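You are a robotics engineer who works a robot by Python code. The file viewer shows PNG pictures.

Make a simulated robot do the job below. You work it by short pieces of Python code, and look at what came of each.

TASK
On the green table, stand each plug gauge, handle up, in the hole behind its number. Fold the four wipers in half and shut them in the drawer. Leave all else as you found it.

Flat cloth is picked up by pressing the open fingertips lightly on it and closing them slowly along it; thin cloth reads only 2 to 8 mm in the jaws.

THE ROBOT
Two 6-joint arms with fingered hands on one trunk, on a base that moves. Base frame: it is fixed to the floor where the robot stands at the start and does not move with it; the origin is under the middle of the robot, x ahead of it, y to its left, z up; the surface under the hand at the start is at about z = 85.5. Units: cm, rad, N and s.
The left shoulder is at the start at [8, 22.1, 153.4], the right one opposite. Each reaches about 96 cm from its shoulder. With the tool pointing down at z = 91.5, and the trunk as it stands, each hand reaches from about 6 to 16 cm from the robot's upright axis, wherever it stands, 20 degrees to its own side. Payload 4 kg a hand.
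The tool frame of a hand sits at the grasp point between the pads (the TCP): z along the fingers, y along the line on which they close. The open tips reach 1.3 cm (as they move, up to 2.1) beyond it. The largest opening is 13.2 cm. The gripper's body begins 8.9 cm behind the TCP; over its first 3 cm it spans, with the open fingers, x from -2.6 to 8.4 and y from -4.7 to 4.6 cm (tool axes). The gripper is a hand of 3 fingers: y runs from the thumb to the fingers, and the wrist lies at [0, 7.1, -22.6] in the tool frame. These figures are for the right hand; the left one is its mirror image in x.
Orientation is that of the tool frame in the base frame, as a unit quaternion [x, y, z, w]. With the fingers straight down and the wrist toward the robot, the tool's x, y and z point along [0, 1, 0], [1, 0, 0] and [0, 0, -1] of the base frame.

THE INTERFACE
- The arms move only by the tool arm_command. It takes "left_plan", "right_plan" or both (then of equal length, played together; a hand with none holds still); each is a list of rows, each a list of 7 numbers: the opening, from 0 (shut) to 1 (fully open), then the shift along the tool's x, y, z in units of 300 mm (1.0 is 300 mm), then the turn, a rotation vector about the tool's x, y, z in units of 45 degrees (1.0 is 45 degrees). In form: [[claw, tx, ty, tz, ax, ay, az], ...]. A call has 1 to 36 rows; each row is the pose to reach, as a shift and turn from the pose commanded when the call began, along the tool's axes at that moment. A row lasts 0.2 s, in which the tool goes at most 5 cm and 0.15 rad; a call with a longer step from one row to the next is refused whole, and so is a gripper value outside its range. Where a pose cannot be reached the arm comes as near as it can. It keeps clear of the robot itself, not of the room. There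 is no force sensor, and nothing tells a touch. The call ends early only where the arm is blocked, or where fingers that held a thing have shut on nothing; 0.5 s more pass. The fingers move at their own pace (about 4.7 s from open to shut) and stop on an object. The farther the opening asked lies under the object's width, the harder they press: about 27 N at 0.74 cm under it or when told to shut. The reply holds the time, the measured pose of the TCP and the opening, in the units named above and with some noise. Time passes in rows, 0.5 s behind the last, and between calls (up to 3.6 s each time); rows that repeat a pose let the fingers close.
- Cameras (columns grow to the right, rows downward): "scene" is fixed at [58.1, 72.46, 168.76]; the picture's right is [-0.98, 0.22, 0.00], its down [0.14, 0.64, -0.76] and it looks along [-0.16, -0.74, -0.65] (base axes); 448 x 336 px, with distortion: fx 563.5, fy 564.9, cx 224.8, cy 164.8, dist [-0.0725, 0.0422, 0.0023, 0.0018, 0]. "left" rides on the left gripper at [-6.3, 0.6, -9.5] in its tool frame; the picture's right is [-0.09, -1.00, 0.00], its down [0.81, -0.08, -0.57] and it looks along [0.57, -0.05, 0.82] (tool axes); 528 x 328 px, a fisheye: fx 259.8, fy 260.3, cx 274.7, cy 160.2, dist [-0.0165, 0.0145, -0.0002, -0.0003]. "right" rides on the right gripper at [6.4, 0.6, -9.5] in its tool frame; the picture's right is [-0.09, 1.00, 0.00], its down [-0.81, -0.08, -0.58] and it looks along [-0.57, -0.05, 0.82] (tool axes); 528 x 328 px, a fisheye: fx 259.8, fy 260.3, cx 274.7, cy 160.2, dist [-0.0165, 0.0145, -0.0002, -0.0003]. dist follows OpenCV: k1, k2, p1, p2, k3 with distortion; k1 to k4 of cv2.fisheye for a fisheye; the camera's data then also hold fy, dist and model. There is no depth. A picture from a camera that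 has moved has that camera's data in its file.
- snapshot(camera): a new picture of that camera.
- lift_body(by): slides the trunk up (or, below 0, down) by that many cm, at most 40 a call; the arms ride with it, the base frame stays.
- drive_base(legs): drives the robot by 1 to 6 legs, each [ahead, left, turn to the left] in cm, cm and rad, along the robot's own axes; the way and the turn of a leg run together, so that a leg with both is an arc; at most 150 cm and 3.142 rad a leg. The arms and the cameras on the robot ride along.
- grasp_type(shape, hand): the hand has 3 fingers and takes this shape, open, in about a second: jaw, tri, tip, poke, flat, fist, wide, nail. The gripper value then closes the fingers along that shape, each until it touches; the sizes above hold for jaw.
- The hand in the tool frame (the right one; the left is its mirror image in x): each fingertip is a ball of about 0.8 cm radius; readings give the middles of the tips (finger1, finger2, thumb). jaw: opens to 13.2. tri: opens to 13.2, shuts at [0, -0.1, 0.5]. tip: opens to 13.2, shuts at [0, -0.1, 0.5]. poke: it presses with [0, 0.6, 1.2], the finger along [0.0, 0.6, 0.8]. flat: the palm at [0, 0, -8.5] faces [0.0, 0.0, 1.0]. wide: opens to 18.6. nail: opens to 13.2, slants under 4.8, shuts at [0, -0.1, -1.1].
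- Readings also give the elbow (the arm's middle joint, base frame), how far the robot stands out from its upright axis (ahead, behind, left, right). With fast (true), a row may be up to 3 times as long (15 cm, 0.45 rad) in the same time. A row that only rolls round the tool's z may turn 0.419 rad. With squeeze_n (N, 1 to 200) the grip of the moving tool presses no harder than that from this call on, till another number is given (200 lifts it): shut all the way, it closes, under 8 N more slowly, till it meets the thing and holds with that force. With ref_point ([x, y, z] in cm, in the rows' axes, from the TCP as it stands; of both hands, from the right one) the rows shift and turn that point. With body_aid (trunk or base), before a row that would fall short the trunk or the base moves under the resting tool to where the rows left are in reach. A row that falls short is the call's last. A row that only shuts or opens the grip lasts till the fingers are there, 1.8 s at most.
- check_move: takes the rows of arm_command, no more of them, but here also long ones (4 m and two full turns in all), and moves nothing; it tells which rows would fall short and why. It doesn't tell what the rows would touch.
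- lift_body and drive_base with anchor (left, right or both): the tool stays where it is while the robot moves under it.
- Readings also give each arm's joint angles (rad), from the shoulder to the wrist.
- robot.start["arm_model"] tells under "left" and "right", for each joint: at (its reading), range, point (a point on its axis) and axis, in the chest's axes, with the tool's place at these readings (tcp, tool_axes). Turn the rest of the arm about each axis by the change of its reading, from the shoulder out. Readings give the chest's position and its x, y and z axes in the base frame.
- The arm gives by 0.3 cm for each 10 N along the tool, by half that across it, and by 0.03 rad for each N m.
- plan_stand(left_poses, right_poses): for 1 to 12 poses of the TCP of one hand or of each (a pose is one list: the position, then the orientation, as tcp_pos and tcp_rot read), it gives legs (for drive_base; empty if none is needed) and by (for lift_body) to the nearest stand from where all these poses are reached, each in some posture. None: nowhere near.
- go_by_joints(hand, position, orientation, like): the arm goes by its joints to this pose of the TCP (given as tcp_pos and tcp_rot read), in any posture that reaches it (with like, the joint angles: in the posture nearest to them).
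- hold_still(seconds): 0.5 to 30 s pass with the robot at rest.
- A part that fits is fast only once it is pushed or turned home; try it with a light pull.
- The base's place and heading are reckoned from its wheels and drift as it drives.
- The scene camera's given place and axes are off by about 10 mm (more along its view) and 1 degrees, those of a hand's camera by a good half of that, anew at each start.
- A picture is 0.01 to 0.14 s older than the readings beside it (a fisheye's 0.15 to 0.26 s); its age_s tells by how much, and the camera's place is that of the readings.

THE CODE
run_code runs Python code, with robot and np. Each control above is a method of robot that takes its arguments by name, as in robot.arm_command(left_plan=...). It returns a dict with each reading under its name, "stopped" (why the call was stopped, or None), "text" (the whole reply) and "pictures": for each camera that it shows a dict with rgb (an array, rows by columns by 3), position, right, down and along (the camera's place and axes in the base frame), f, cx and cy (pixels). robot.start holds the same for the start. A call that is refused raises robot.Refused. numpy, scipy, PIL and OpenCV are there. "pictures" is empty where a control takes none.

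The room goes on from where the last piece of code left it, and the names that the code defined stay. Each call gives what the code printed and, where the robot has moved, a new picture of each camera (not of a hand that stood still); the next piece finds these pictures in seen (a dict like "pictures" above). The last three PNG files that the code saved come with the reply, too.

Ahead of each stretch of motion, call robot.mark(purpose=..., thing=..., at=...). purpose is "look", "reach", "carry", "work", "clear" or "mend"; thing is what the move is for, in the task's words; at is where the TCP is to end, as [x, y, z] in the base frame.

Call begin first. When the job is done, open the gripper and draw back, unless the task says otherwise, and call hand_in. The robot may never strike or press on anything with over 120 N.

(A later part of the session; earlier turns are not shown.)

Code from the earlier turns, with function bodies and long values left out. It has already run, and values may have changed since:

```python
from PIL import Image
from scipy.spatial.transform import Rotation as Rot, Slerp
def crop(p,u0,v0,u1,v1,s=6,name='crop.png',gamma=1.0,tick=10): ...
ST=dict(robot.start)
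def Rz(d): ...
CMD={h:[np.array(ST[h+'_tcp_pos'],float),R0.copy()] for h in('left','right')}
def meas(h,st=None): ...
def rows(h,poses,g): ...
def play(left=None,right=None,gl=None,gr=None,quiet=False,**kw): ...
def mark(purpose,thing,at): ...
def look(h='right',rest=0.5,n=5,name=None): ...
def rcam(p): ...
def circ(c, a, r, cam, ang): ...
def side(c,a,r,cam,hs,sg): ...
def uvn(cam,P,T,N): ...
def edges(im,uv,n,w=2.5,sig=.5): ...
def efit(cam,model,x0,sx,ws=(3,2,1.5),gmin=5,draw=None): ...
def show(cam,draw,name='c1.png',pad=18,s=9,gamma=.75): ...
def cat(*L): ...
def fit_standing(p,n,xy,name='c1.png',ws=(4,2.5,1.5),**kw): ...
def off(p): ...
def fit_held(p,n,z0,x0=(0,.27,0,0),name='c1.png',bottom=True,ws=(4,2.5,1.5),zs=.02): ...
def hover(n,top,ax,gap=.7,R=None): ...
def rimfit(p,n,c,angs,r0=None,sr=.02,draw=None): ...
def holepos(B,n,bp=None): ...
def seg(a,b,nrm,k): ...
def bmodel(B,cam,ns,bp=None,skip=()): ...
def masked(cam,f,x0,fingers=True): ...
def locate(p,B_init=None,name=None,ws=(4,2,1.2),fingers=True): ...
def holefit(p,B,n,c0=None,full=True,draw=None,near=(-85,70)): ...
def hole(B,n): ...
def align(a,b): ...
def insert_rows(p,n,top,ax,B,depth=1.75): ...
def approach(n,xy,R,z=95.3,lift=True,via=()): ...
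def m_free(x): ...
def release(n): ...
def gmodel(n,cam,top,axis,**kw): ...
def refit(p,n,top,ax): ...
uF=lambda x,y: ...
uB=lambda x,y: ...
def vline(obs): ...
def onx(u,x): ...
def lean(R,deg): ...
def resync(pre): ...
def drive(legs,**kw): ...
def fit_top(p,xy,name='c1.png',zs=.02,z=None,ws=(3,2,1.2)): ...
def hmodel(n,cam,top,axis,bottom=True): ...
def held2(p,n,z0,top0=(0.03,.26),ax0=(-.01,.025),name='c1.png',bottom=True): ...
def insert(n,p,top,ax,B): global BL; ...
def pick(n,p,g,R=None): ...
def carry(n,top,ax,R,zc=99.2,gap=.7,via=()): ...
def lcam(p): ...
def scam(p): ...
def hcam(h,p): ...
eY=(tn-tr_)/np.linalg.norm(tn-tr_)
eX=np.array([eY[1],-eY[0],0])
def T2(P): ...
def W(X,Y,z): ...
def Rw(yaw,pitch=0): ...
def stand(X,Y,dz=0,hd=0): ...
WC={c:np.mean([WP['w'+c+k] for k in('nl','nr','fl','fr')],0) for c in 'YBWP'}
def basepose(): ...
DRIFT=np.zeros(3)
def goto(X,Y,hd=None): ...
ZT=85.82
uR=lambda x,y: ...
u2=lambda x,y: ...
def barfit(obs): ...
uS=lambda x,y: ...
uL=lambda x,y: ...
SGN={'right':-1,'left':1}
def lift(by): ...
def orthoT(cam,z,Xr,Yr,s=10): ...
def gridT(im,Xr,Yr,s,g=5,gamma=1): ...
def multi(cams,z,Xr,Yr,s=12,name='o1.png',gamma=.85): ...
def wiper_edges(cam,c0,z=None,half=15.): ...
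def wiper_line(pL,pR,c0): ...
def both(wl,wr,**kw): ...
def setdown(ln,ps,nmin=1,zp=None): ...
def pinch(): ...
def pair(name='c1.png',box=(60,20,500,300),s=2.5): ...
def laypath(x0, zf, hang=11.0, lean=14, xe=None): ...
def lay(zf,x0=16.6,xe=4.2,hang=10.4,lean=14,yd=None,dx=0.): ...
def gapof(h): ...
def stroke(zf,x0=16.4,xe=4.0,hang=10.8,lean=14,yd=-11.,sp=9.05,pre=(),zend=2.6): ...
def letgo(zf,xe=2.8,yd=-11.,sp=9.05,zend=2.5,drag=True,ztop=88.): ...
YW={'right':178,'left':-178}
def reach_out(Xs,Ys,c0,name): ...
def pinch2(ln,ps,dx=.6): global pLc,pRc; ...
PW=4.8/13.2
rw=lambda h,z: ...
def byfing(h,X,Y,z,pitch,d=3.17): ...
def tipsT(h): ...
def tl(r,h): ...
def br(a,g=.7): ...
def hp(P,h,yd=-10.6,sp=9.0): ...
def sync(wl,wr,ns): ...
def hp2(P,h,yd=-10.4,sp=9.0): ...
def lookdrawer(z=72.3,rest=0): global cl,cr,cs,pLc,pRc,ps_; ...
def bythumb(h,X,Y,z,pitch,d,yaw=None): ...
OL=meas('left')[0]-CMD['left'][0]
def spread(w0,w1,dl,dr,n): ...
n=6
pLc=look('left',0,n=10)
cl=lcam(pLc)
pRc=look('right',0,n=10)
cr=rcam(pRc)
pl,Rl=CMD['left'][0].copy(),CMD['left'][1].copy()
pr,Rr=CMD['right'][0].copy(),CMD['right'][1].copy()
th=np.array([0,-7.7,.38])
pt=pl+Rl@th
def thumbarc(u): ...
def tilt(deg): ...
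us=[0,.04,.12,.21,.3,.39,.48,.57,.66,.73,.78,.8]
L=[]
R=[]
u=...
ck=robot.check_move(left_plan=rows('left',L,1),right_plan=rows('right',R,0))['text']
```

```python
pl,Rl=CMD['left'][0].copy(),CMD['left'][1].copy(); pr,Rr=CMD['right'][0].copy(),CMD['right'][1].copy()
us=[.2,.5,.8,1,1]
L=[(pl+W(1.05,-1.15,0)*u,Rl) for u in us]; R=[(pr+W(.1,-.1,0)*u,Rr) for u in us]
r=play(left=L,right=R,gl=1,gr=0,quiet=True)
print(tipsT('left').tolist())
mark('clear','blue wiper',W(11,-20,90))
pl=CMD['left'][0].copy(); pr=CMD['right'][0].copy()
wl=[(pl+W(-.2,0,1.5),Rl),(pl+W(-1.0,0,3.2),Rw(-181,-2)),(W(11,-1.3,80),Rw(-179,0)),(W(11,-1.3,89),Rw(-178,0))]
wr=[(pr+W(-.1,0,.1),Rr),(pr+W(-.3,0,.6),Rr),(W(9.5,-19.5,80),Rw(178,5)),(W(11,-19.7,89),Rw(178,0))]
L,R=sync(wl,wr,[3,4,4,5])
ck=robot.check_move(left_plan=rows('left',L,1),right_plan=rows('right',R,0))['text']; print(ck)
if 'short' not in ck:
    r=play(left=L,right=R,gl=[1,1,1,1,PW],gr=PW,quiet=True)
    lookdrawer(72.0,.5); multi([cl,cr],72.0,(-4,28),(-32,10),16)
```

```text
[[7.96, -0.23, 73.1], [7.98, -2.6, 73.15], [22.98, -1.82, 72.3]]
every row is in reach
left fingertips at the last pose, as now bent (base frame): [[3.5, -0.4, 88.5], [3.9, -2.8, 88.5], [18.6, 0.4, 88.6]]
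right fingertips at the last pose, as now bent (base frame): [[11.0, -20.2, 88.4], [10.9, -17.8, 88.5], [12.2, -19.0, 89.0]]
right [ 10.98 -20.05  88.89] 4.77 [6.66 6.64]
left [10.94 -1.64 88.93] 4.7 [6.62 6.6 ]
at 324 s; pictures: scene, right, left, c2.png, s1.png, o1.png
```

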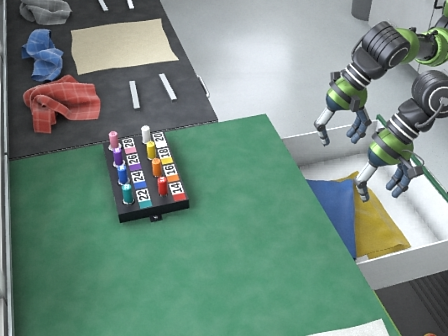

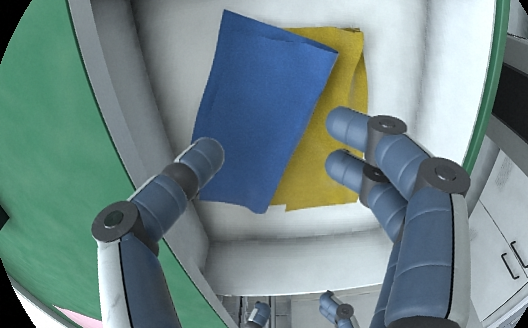

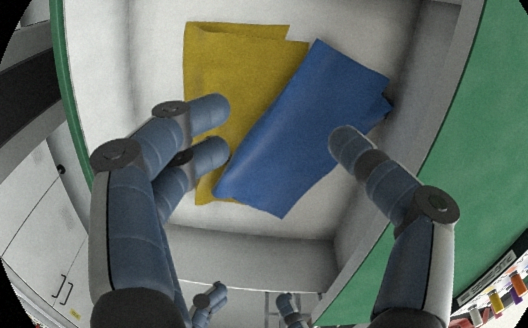

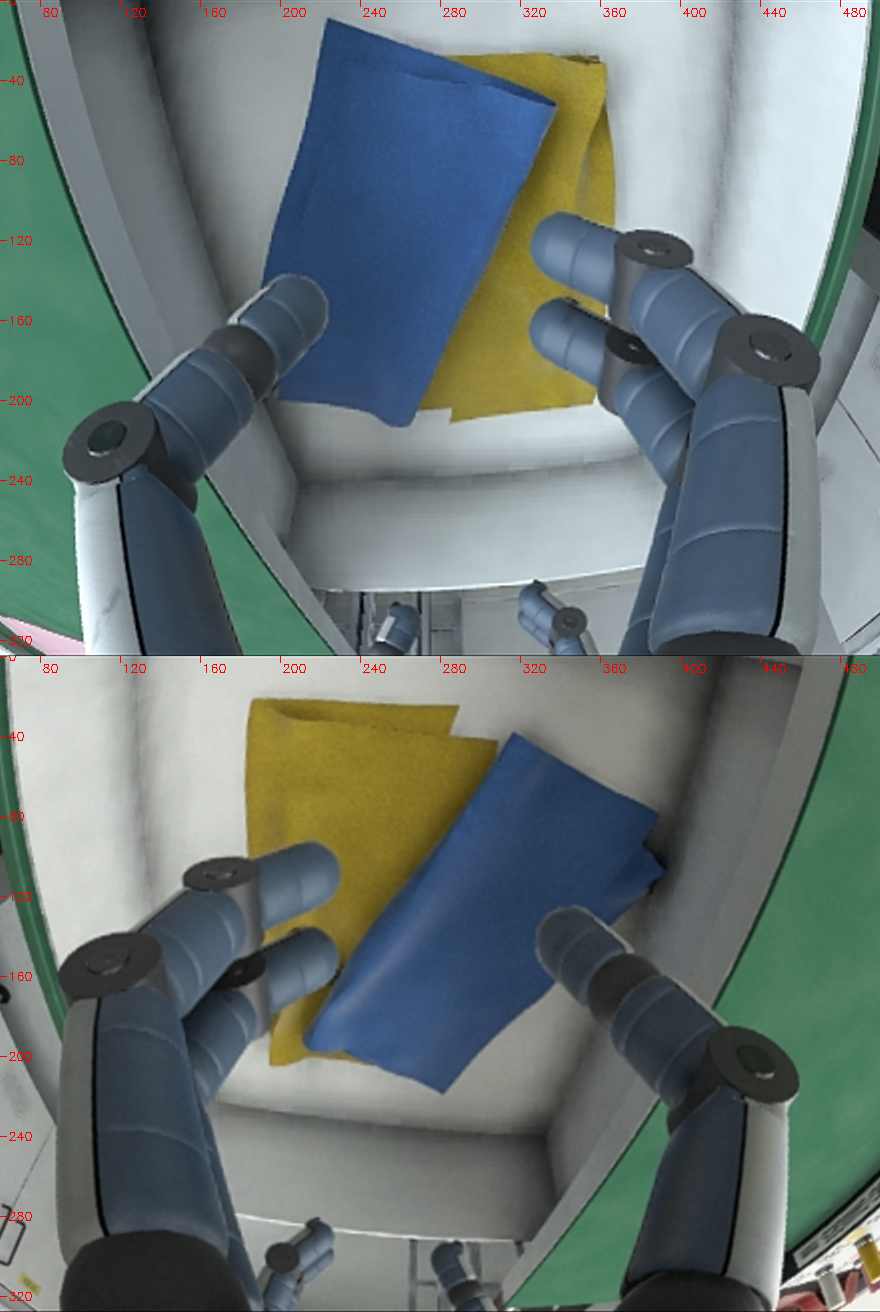

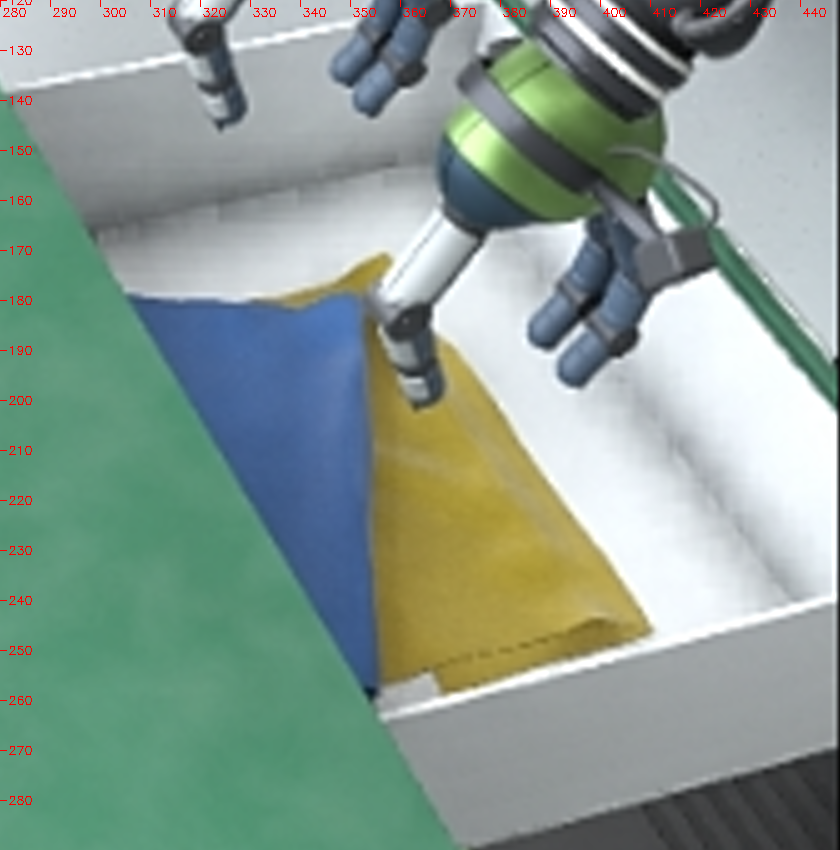

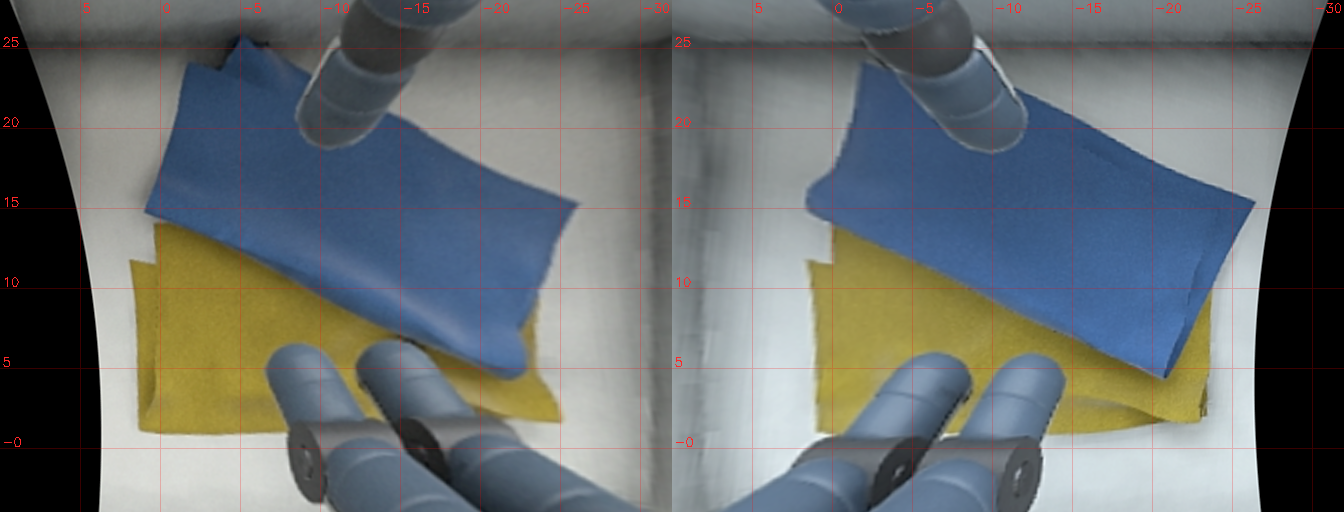

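```python
print(WC, DRIFT)
ps=reach_out(-24,35.8+.5,(36.1,35.8),'white wiper')
if ps:
    ln=wiper_line(ps['left'],ps['right'],(36.1,35.8))
    for h in SGN: print(h,T2(meas(h)[0]),off(ps[h]).round(2))
```

```text
{'Y': array([35.13, 11.2 , 85.79]), 'B': array([61.95, 13.73, 85.79]), 'W': array([32.53, 39.07, 85.79]), 'P': array([59.44, 41.55, 85.79])} [0. 0. 0.]
leg [ 7.66 46.83] -0.2689423710945853
left [30.79 47.08 97.02] dcmd [-0.04 -0.25 -0.01] rot [ 0.01 -0.16  0.61] w 4.7 q [-0.307, 0.328, 0.0, 1.785, -0.222, -1.445, -2.843]
right [32.67 28.82 96.9 ] dcmd [ 0.05 -0.2  -0.07] rot [ 0.41 -0.07  0.8 ] w 4.77 q [-0.262, 0.312, 0.0, 1.808, -0.182, -1.44, -2.892]
t 329.6 chest [-27.81, 32.7, 139.51] base [-28.27, 32.73, 0.107] out [67.0, 29.0, 31.0, 31.0]
{'far': [61, 56], 'near': [26, 31], 'left': [84, 84], 'right': [87, 84]}
right near 23.65 far 48.55 -> [36.1 25.7]
left near 23.95 far 48.75 -> [36.35 44.1 ]
sides 47.65 22.15
right [35.27 25.74 96.91] [ 0.06 -0.07 -0.06]
left [35.12 44.09 96.98] [-0.03 -0.12 -0.05]
at 330 s; pictures: scene, right, left, o1.png
```

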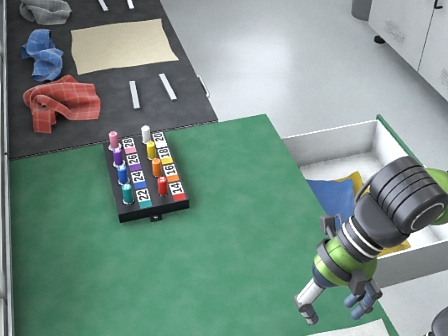

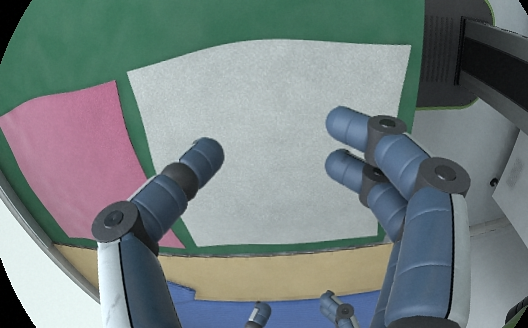

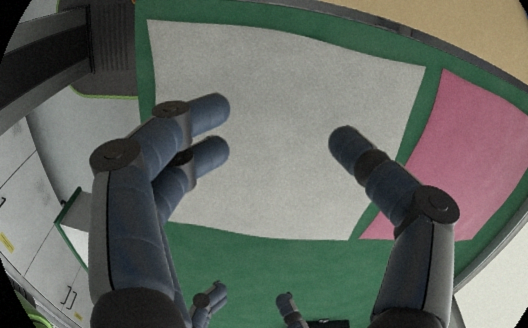

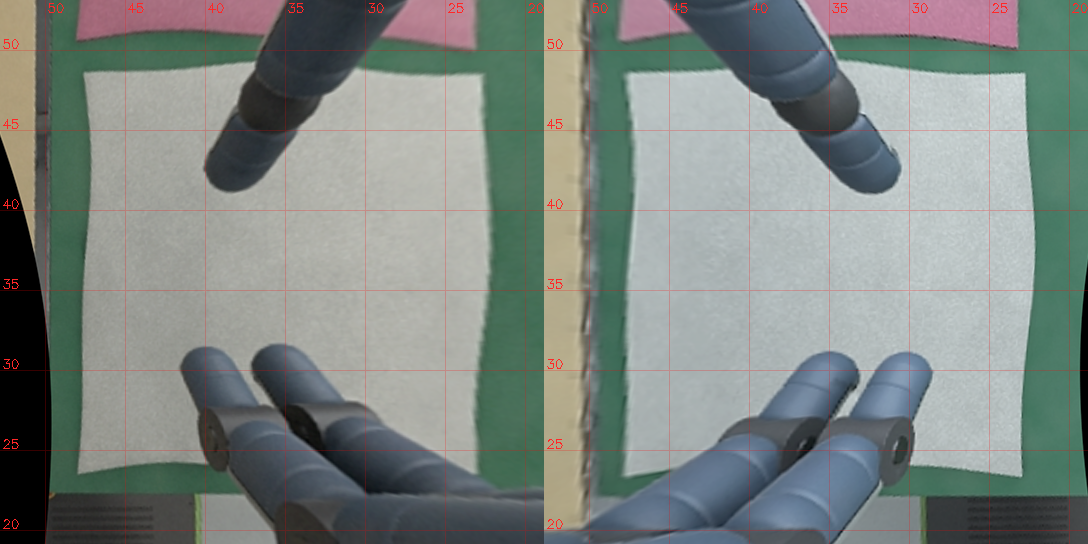

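```python
def pinch3(ln,ps,name,zp=86.7):
    global pRc,pLc
    mark('reach',name,W(*ln['right'],87))
    setdown(ln,ps,zp=zp)
    gv={h:(meas(h)[0]-CMD[h][0]-off(ps[h]))[2] for h in SGN}
    print({h:np.degrees(np.arcsin(meas(h)[1][:,2]@eX)).round(2) for h in SGN},{h:tipsT(h)[:,2] for h in SGN})
    if min(gv.values())<.24 or max(gv.values())>.45: print('pressure off',gv); return False
    return shut2(name)
def shut2(name):
    global pRc,pLc
    mark('work',name,CMD['right'][0])
    r=play(left=[tuple(CMD['left'])],right=[tuple(CMD['right'])],gl=0,gr=0,quiet=True,squeeze_n=20)
    if r['stopped']:
        for h in SGN: CMD[h]=[meas(h)[0].copy(),CMD[h][1]]
    pRc=look('right',0); pLc=look('left',0)
    for h in SGN: print(h,T2(meas(h)[0]),'w',ST[h+'_width'],ST[h+'_fingertips'],gapof(h))
    pair(box=(60,20,528,320),s=2.2); c=T2((CMD['left'][0]+CMD['right'][0])/2)
    multi([lcam(pLc),rcam(pRc)],ZT,(round(c[0])-16,round(c[0])+16),(round(c[1])-17,round(c[1])+17),18); return not r['stopped']
ln={'right':np.array([36.0,25.9]),'left':np.array([36.1,44.3])}
pinch3(ln,ps,'white wiper')
```

```text
right z 87.02 give [-0.01  0.11  0.32] w 4.79 [[1.26, 3.21, 0.5], [-1.2, 3.2, 0.49], [0.0, -3.33, 0.33]]
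left z 87.0 give [-0.    0.02  0.3 ] w 4.75 [[-1.19, 3.21, 0.47], [1.2, 3.21, 0.47], [0.05, -3.29, 0.43]]
{'right': np.float64(-0.07), 'left': np.float64(-0.08)} {'right': array([86.52, 86.54, 86.69]), 'left': array([86.53, 86.54, 86.57])}
right [35.93 26.01 86.87] w 1.04 [[1.25, 1.86, 0.32], [-1.18, 1.9, 0.39], [-0.03, 0.64, -0.19]] [1.84 1.8 ]
left [36.02 44.31 86.9 ] w 1.06 [[-1.24, 1.72, 0.39], [1.18, 1.53, 0.41], [0.02, 0.27, -0.05]] [1.97 1.77]
at 335 s; pictures: scene, right, left, c1.png, o1.png
```

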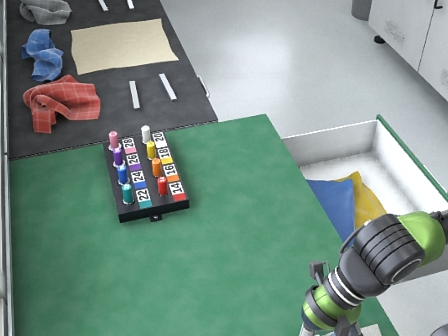

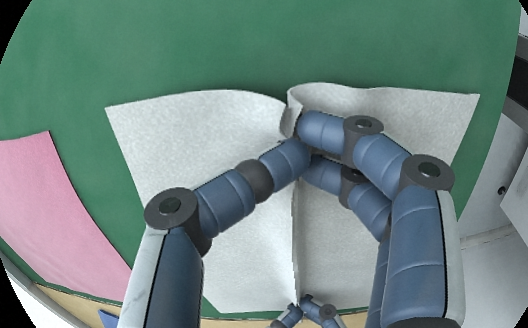

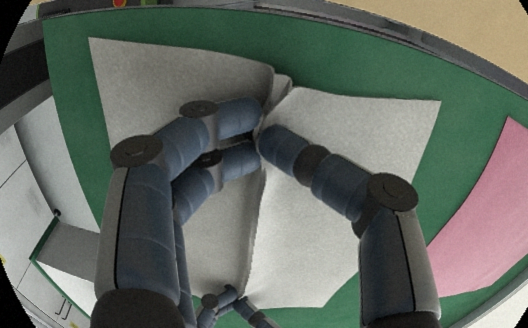

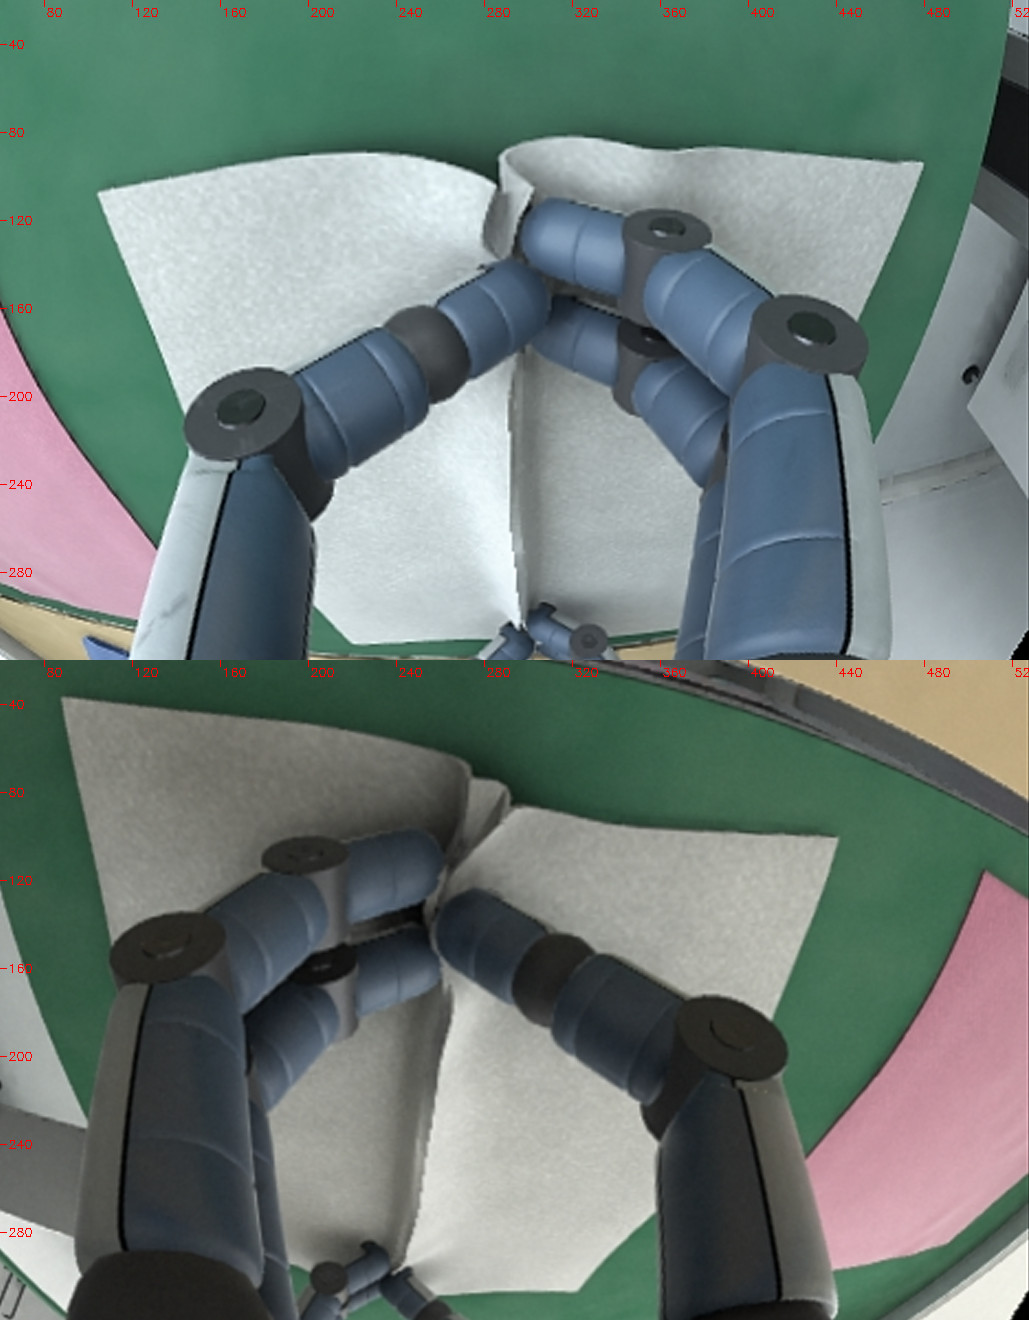

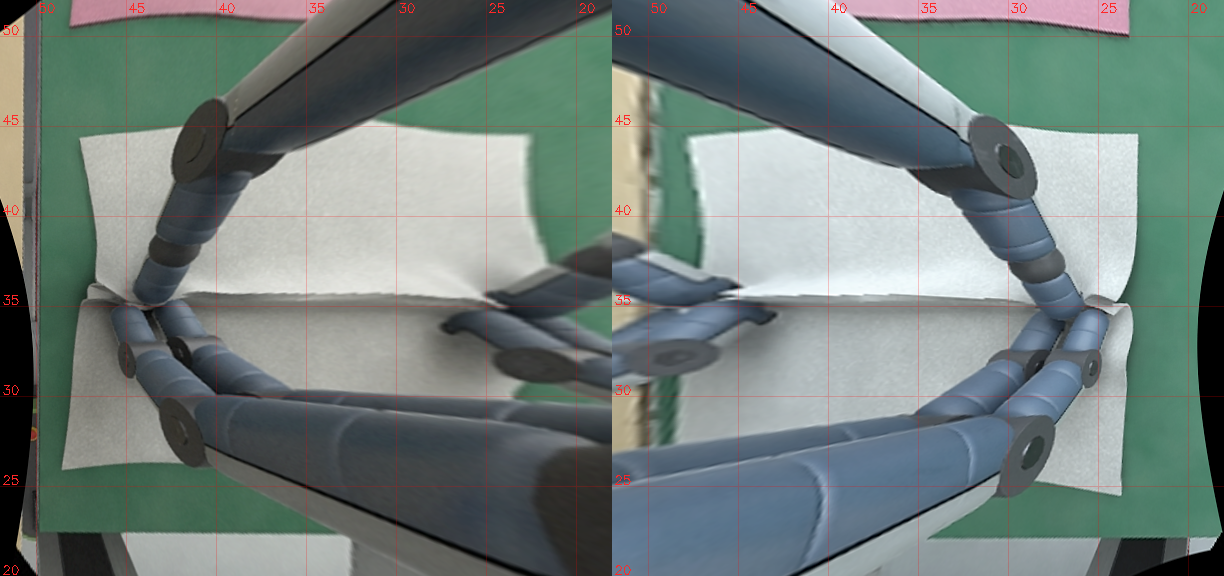

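```python
pLc=look('left',0,n=10); pRc=look('right',0,n=10)
a=br(crop(pLc,215,60,325,200,7,None,tick=20),.8); b=crop(pRc,245,70,355,210,7,None,tick=20)
Image.fromarray(np.hstack([a,b])).save('c1.png')
a=br(crop(pLc,190,260,290,328,8,None,tick=20),.9); b=crop(pRc,250,260,350,328,8,None,tick=20)
Image.fromarray(np.hstack([a,b])).save('c2.png')
```

```text
at 335 s; pictures: c1.png, c2.png
```

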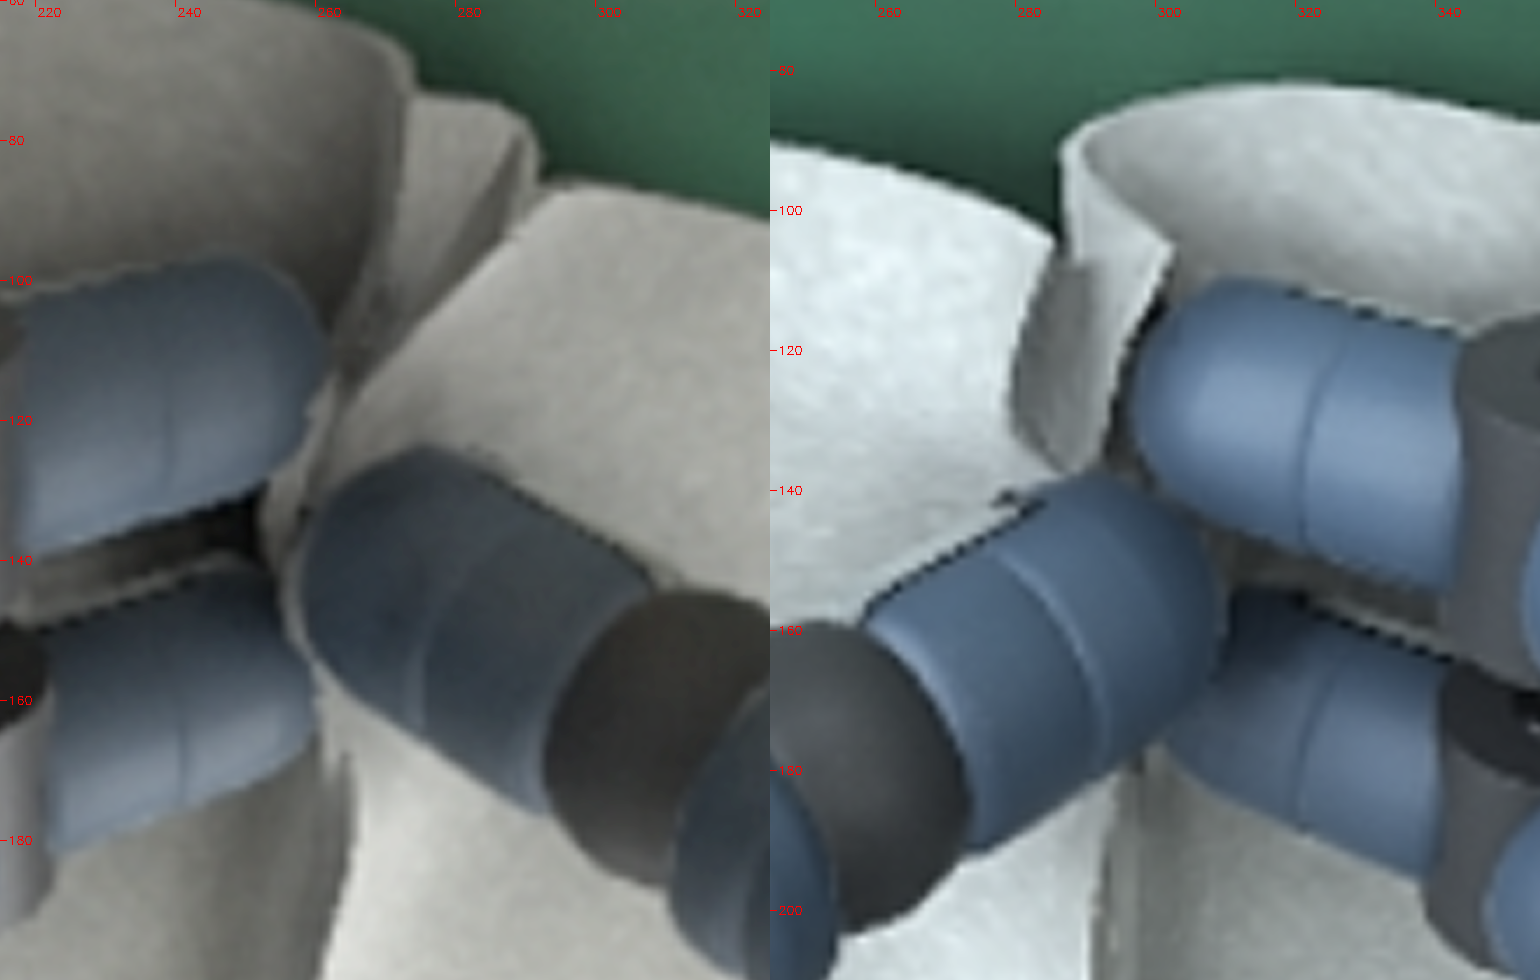

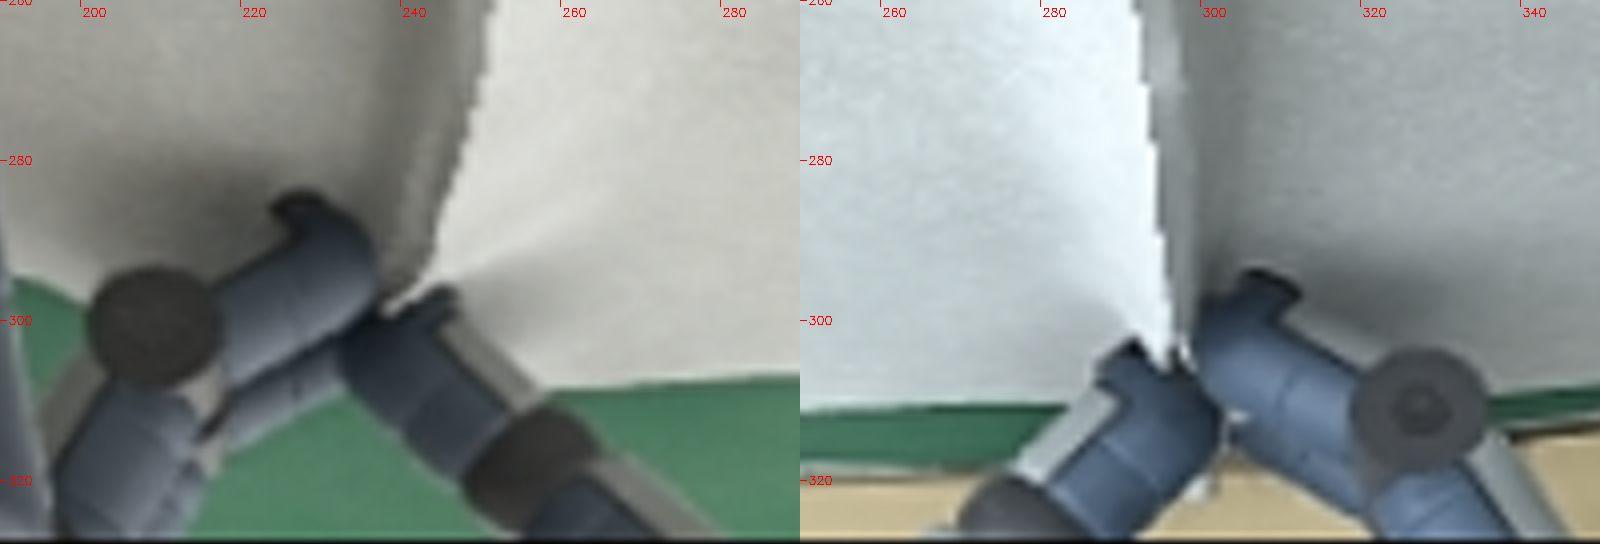

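```python
mark('carry','white wiper',W(7,-20,75))
L,R=both([(W(36.1,44.25,92),Rw(-178))],[(W(36.4,26.1,92),Rw(178))],v=.9,ease=2)
r=play(left=L,right=R,gl=0,gr=0,quiet=True)
def gripview():
    global pRc,pLc
    pRc=look('right',0); pLc=look('left',0)
    for h in SGN: print(h,T2(meas(h)[0]),'w',ST[h+'_width'],ST[h+'_fingertips'],gapof(h))
    pair(box=(60,0,528,328),s=2.1)
    a=br(crop(pLc,215,60,325,200,7,None,tick=20),.8); b=crop(pRc,245,70,355,210,7,None,tick=20)
    Image.fromarray(np.hstack([a,b])).save('c2.png')
gripview()
```

```text
right [36.46 26.05 91.92] w 0.7 [[1.17, 1.8, 0.43], [-1.2, 1.81, 0.35], [0.03, 0.78, -0.23]] [1.67 1.71]
left [36.03 44.16 91.95] w 1.01 [[-1.24, 1.72, 0.39], [1.19, 1.48, 0.28], [0.02, 0.27, -0.05]] [1.97 1.72]
at 338 s; pictures: scene, right, left, c1.png, c2.png
```

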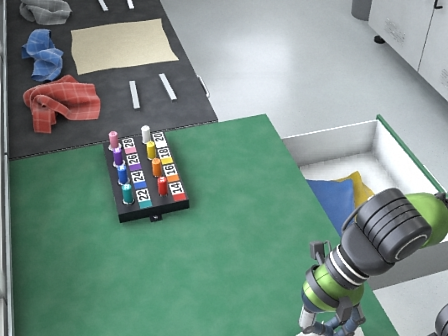

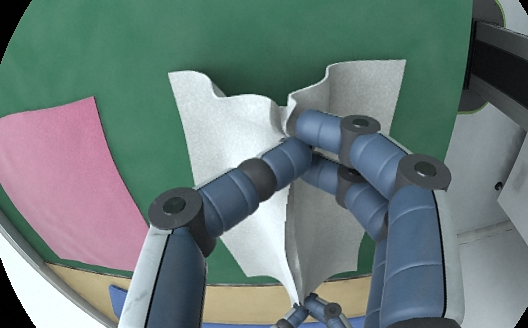

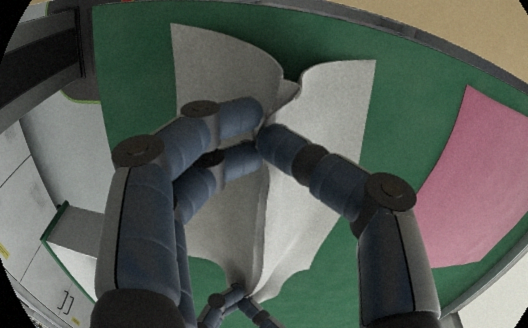

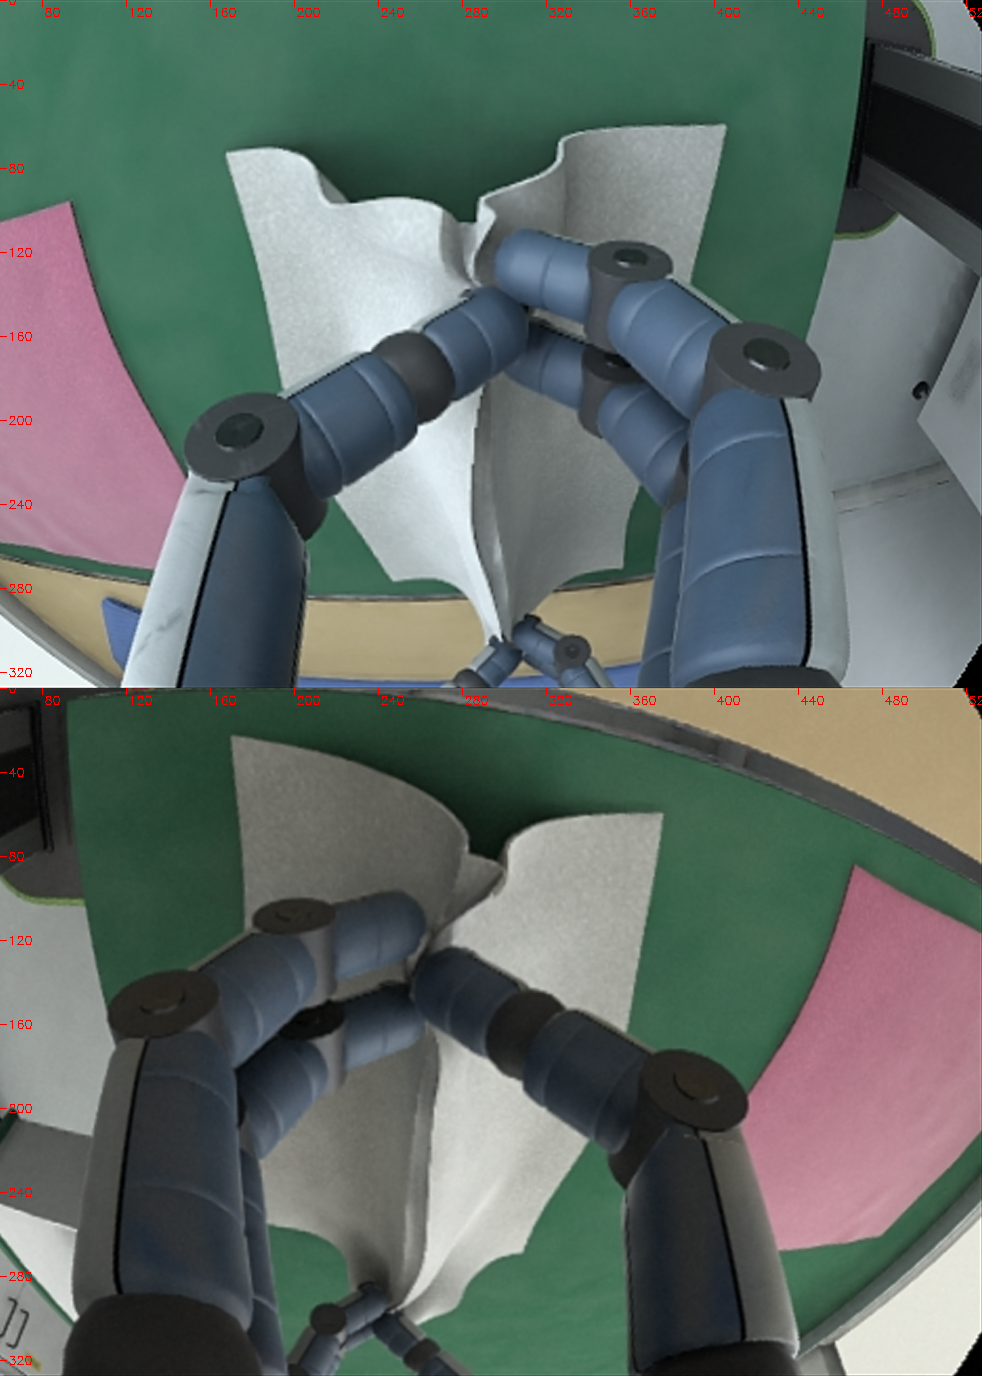

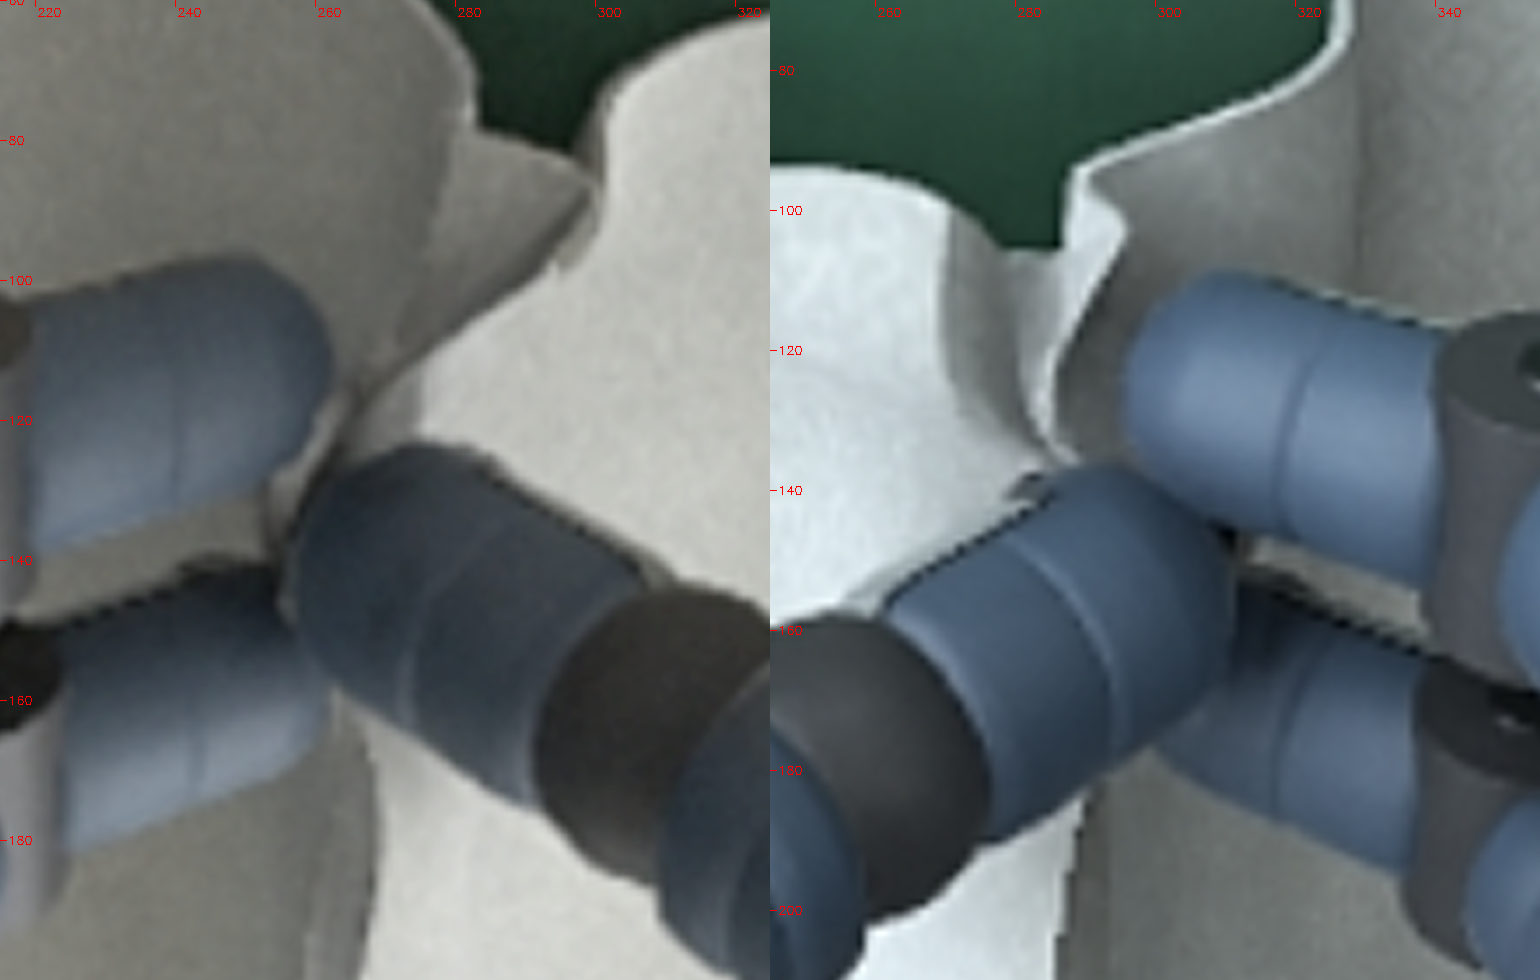

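```python
DX={'right':1.2,'left':.9}
ws={h:[(W(35.1+DX[h],35.2+SGN[h]*8.95,97.5),Rw(YW[h])),(W(33.5+DX[h],35.2+SGN[h]*8.95,99.7),Rw(YW[h]))] for h in SGN}
L,R=both(ws['left'],ws['right'],v=1.3,blend=2,ease=2)
r=play(left=L,right=R,gl=0,gr=0,quiet=True); gripview()
```

```text
right [34.76 26.13 99.61] w 0.49 [[1.23, 1.5, 0.26], [-1.2, 1.81, 0.35], [0.07, 0.85, -0.23]] [1.42 1.69]
left [34.33 44.04 99.67] w 1.01 [[-1.24, 1.67, 0.37], [1.11, 1.4, 0.32], [0.02, 0.27, -0.05]] [1.93 1.61]
at 341 s; pictures: scene, right, left, c1.png, c2.png
```

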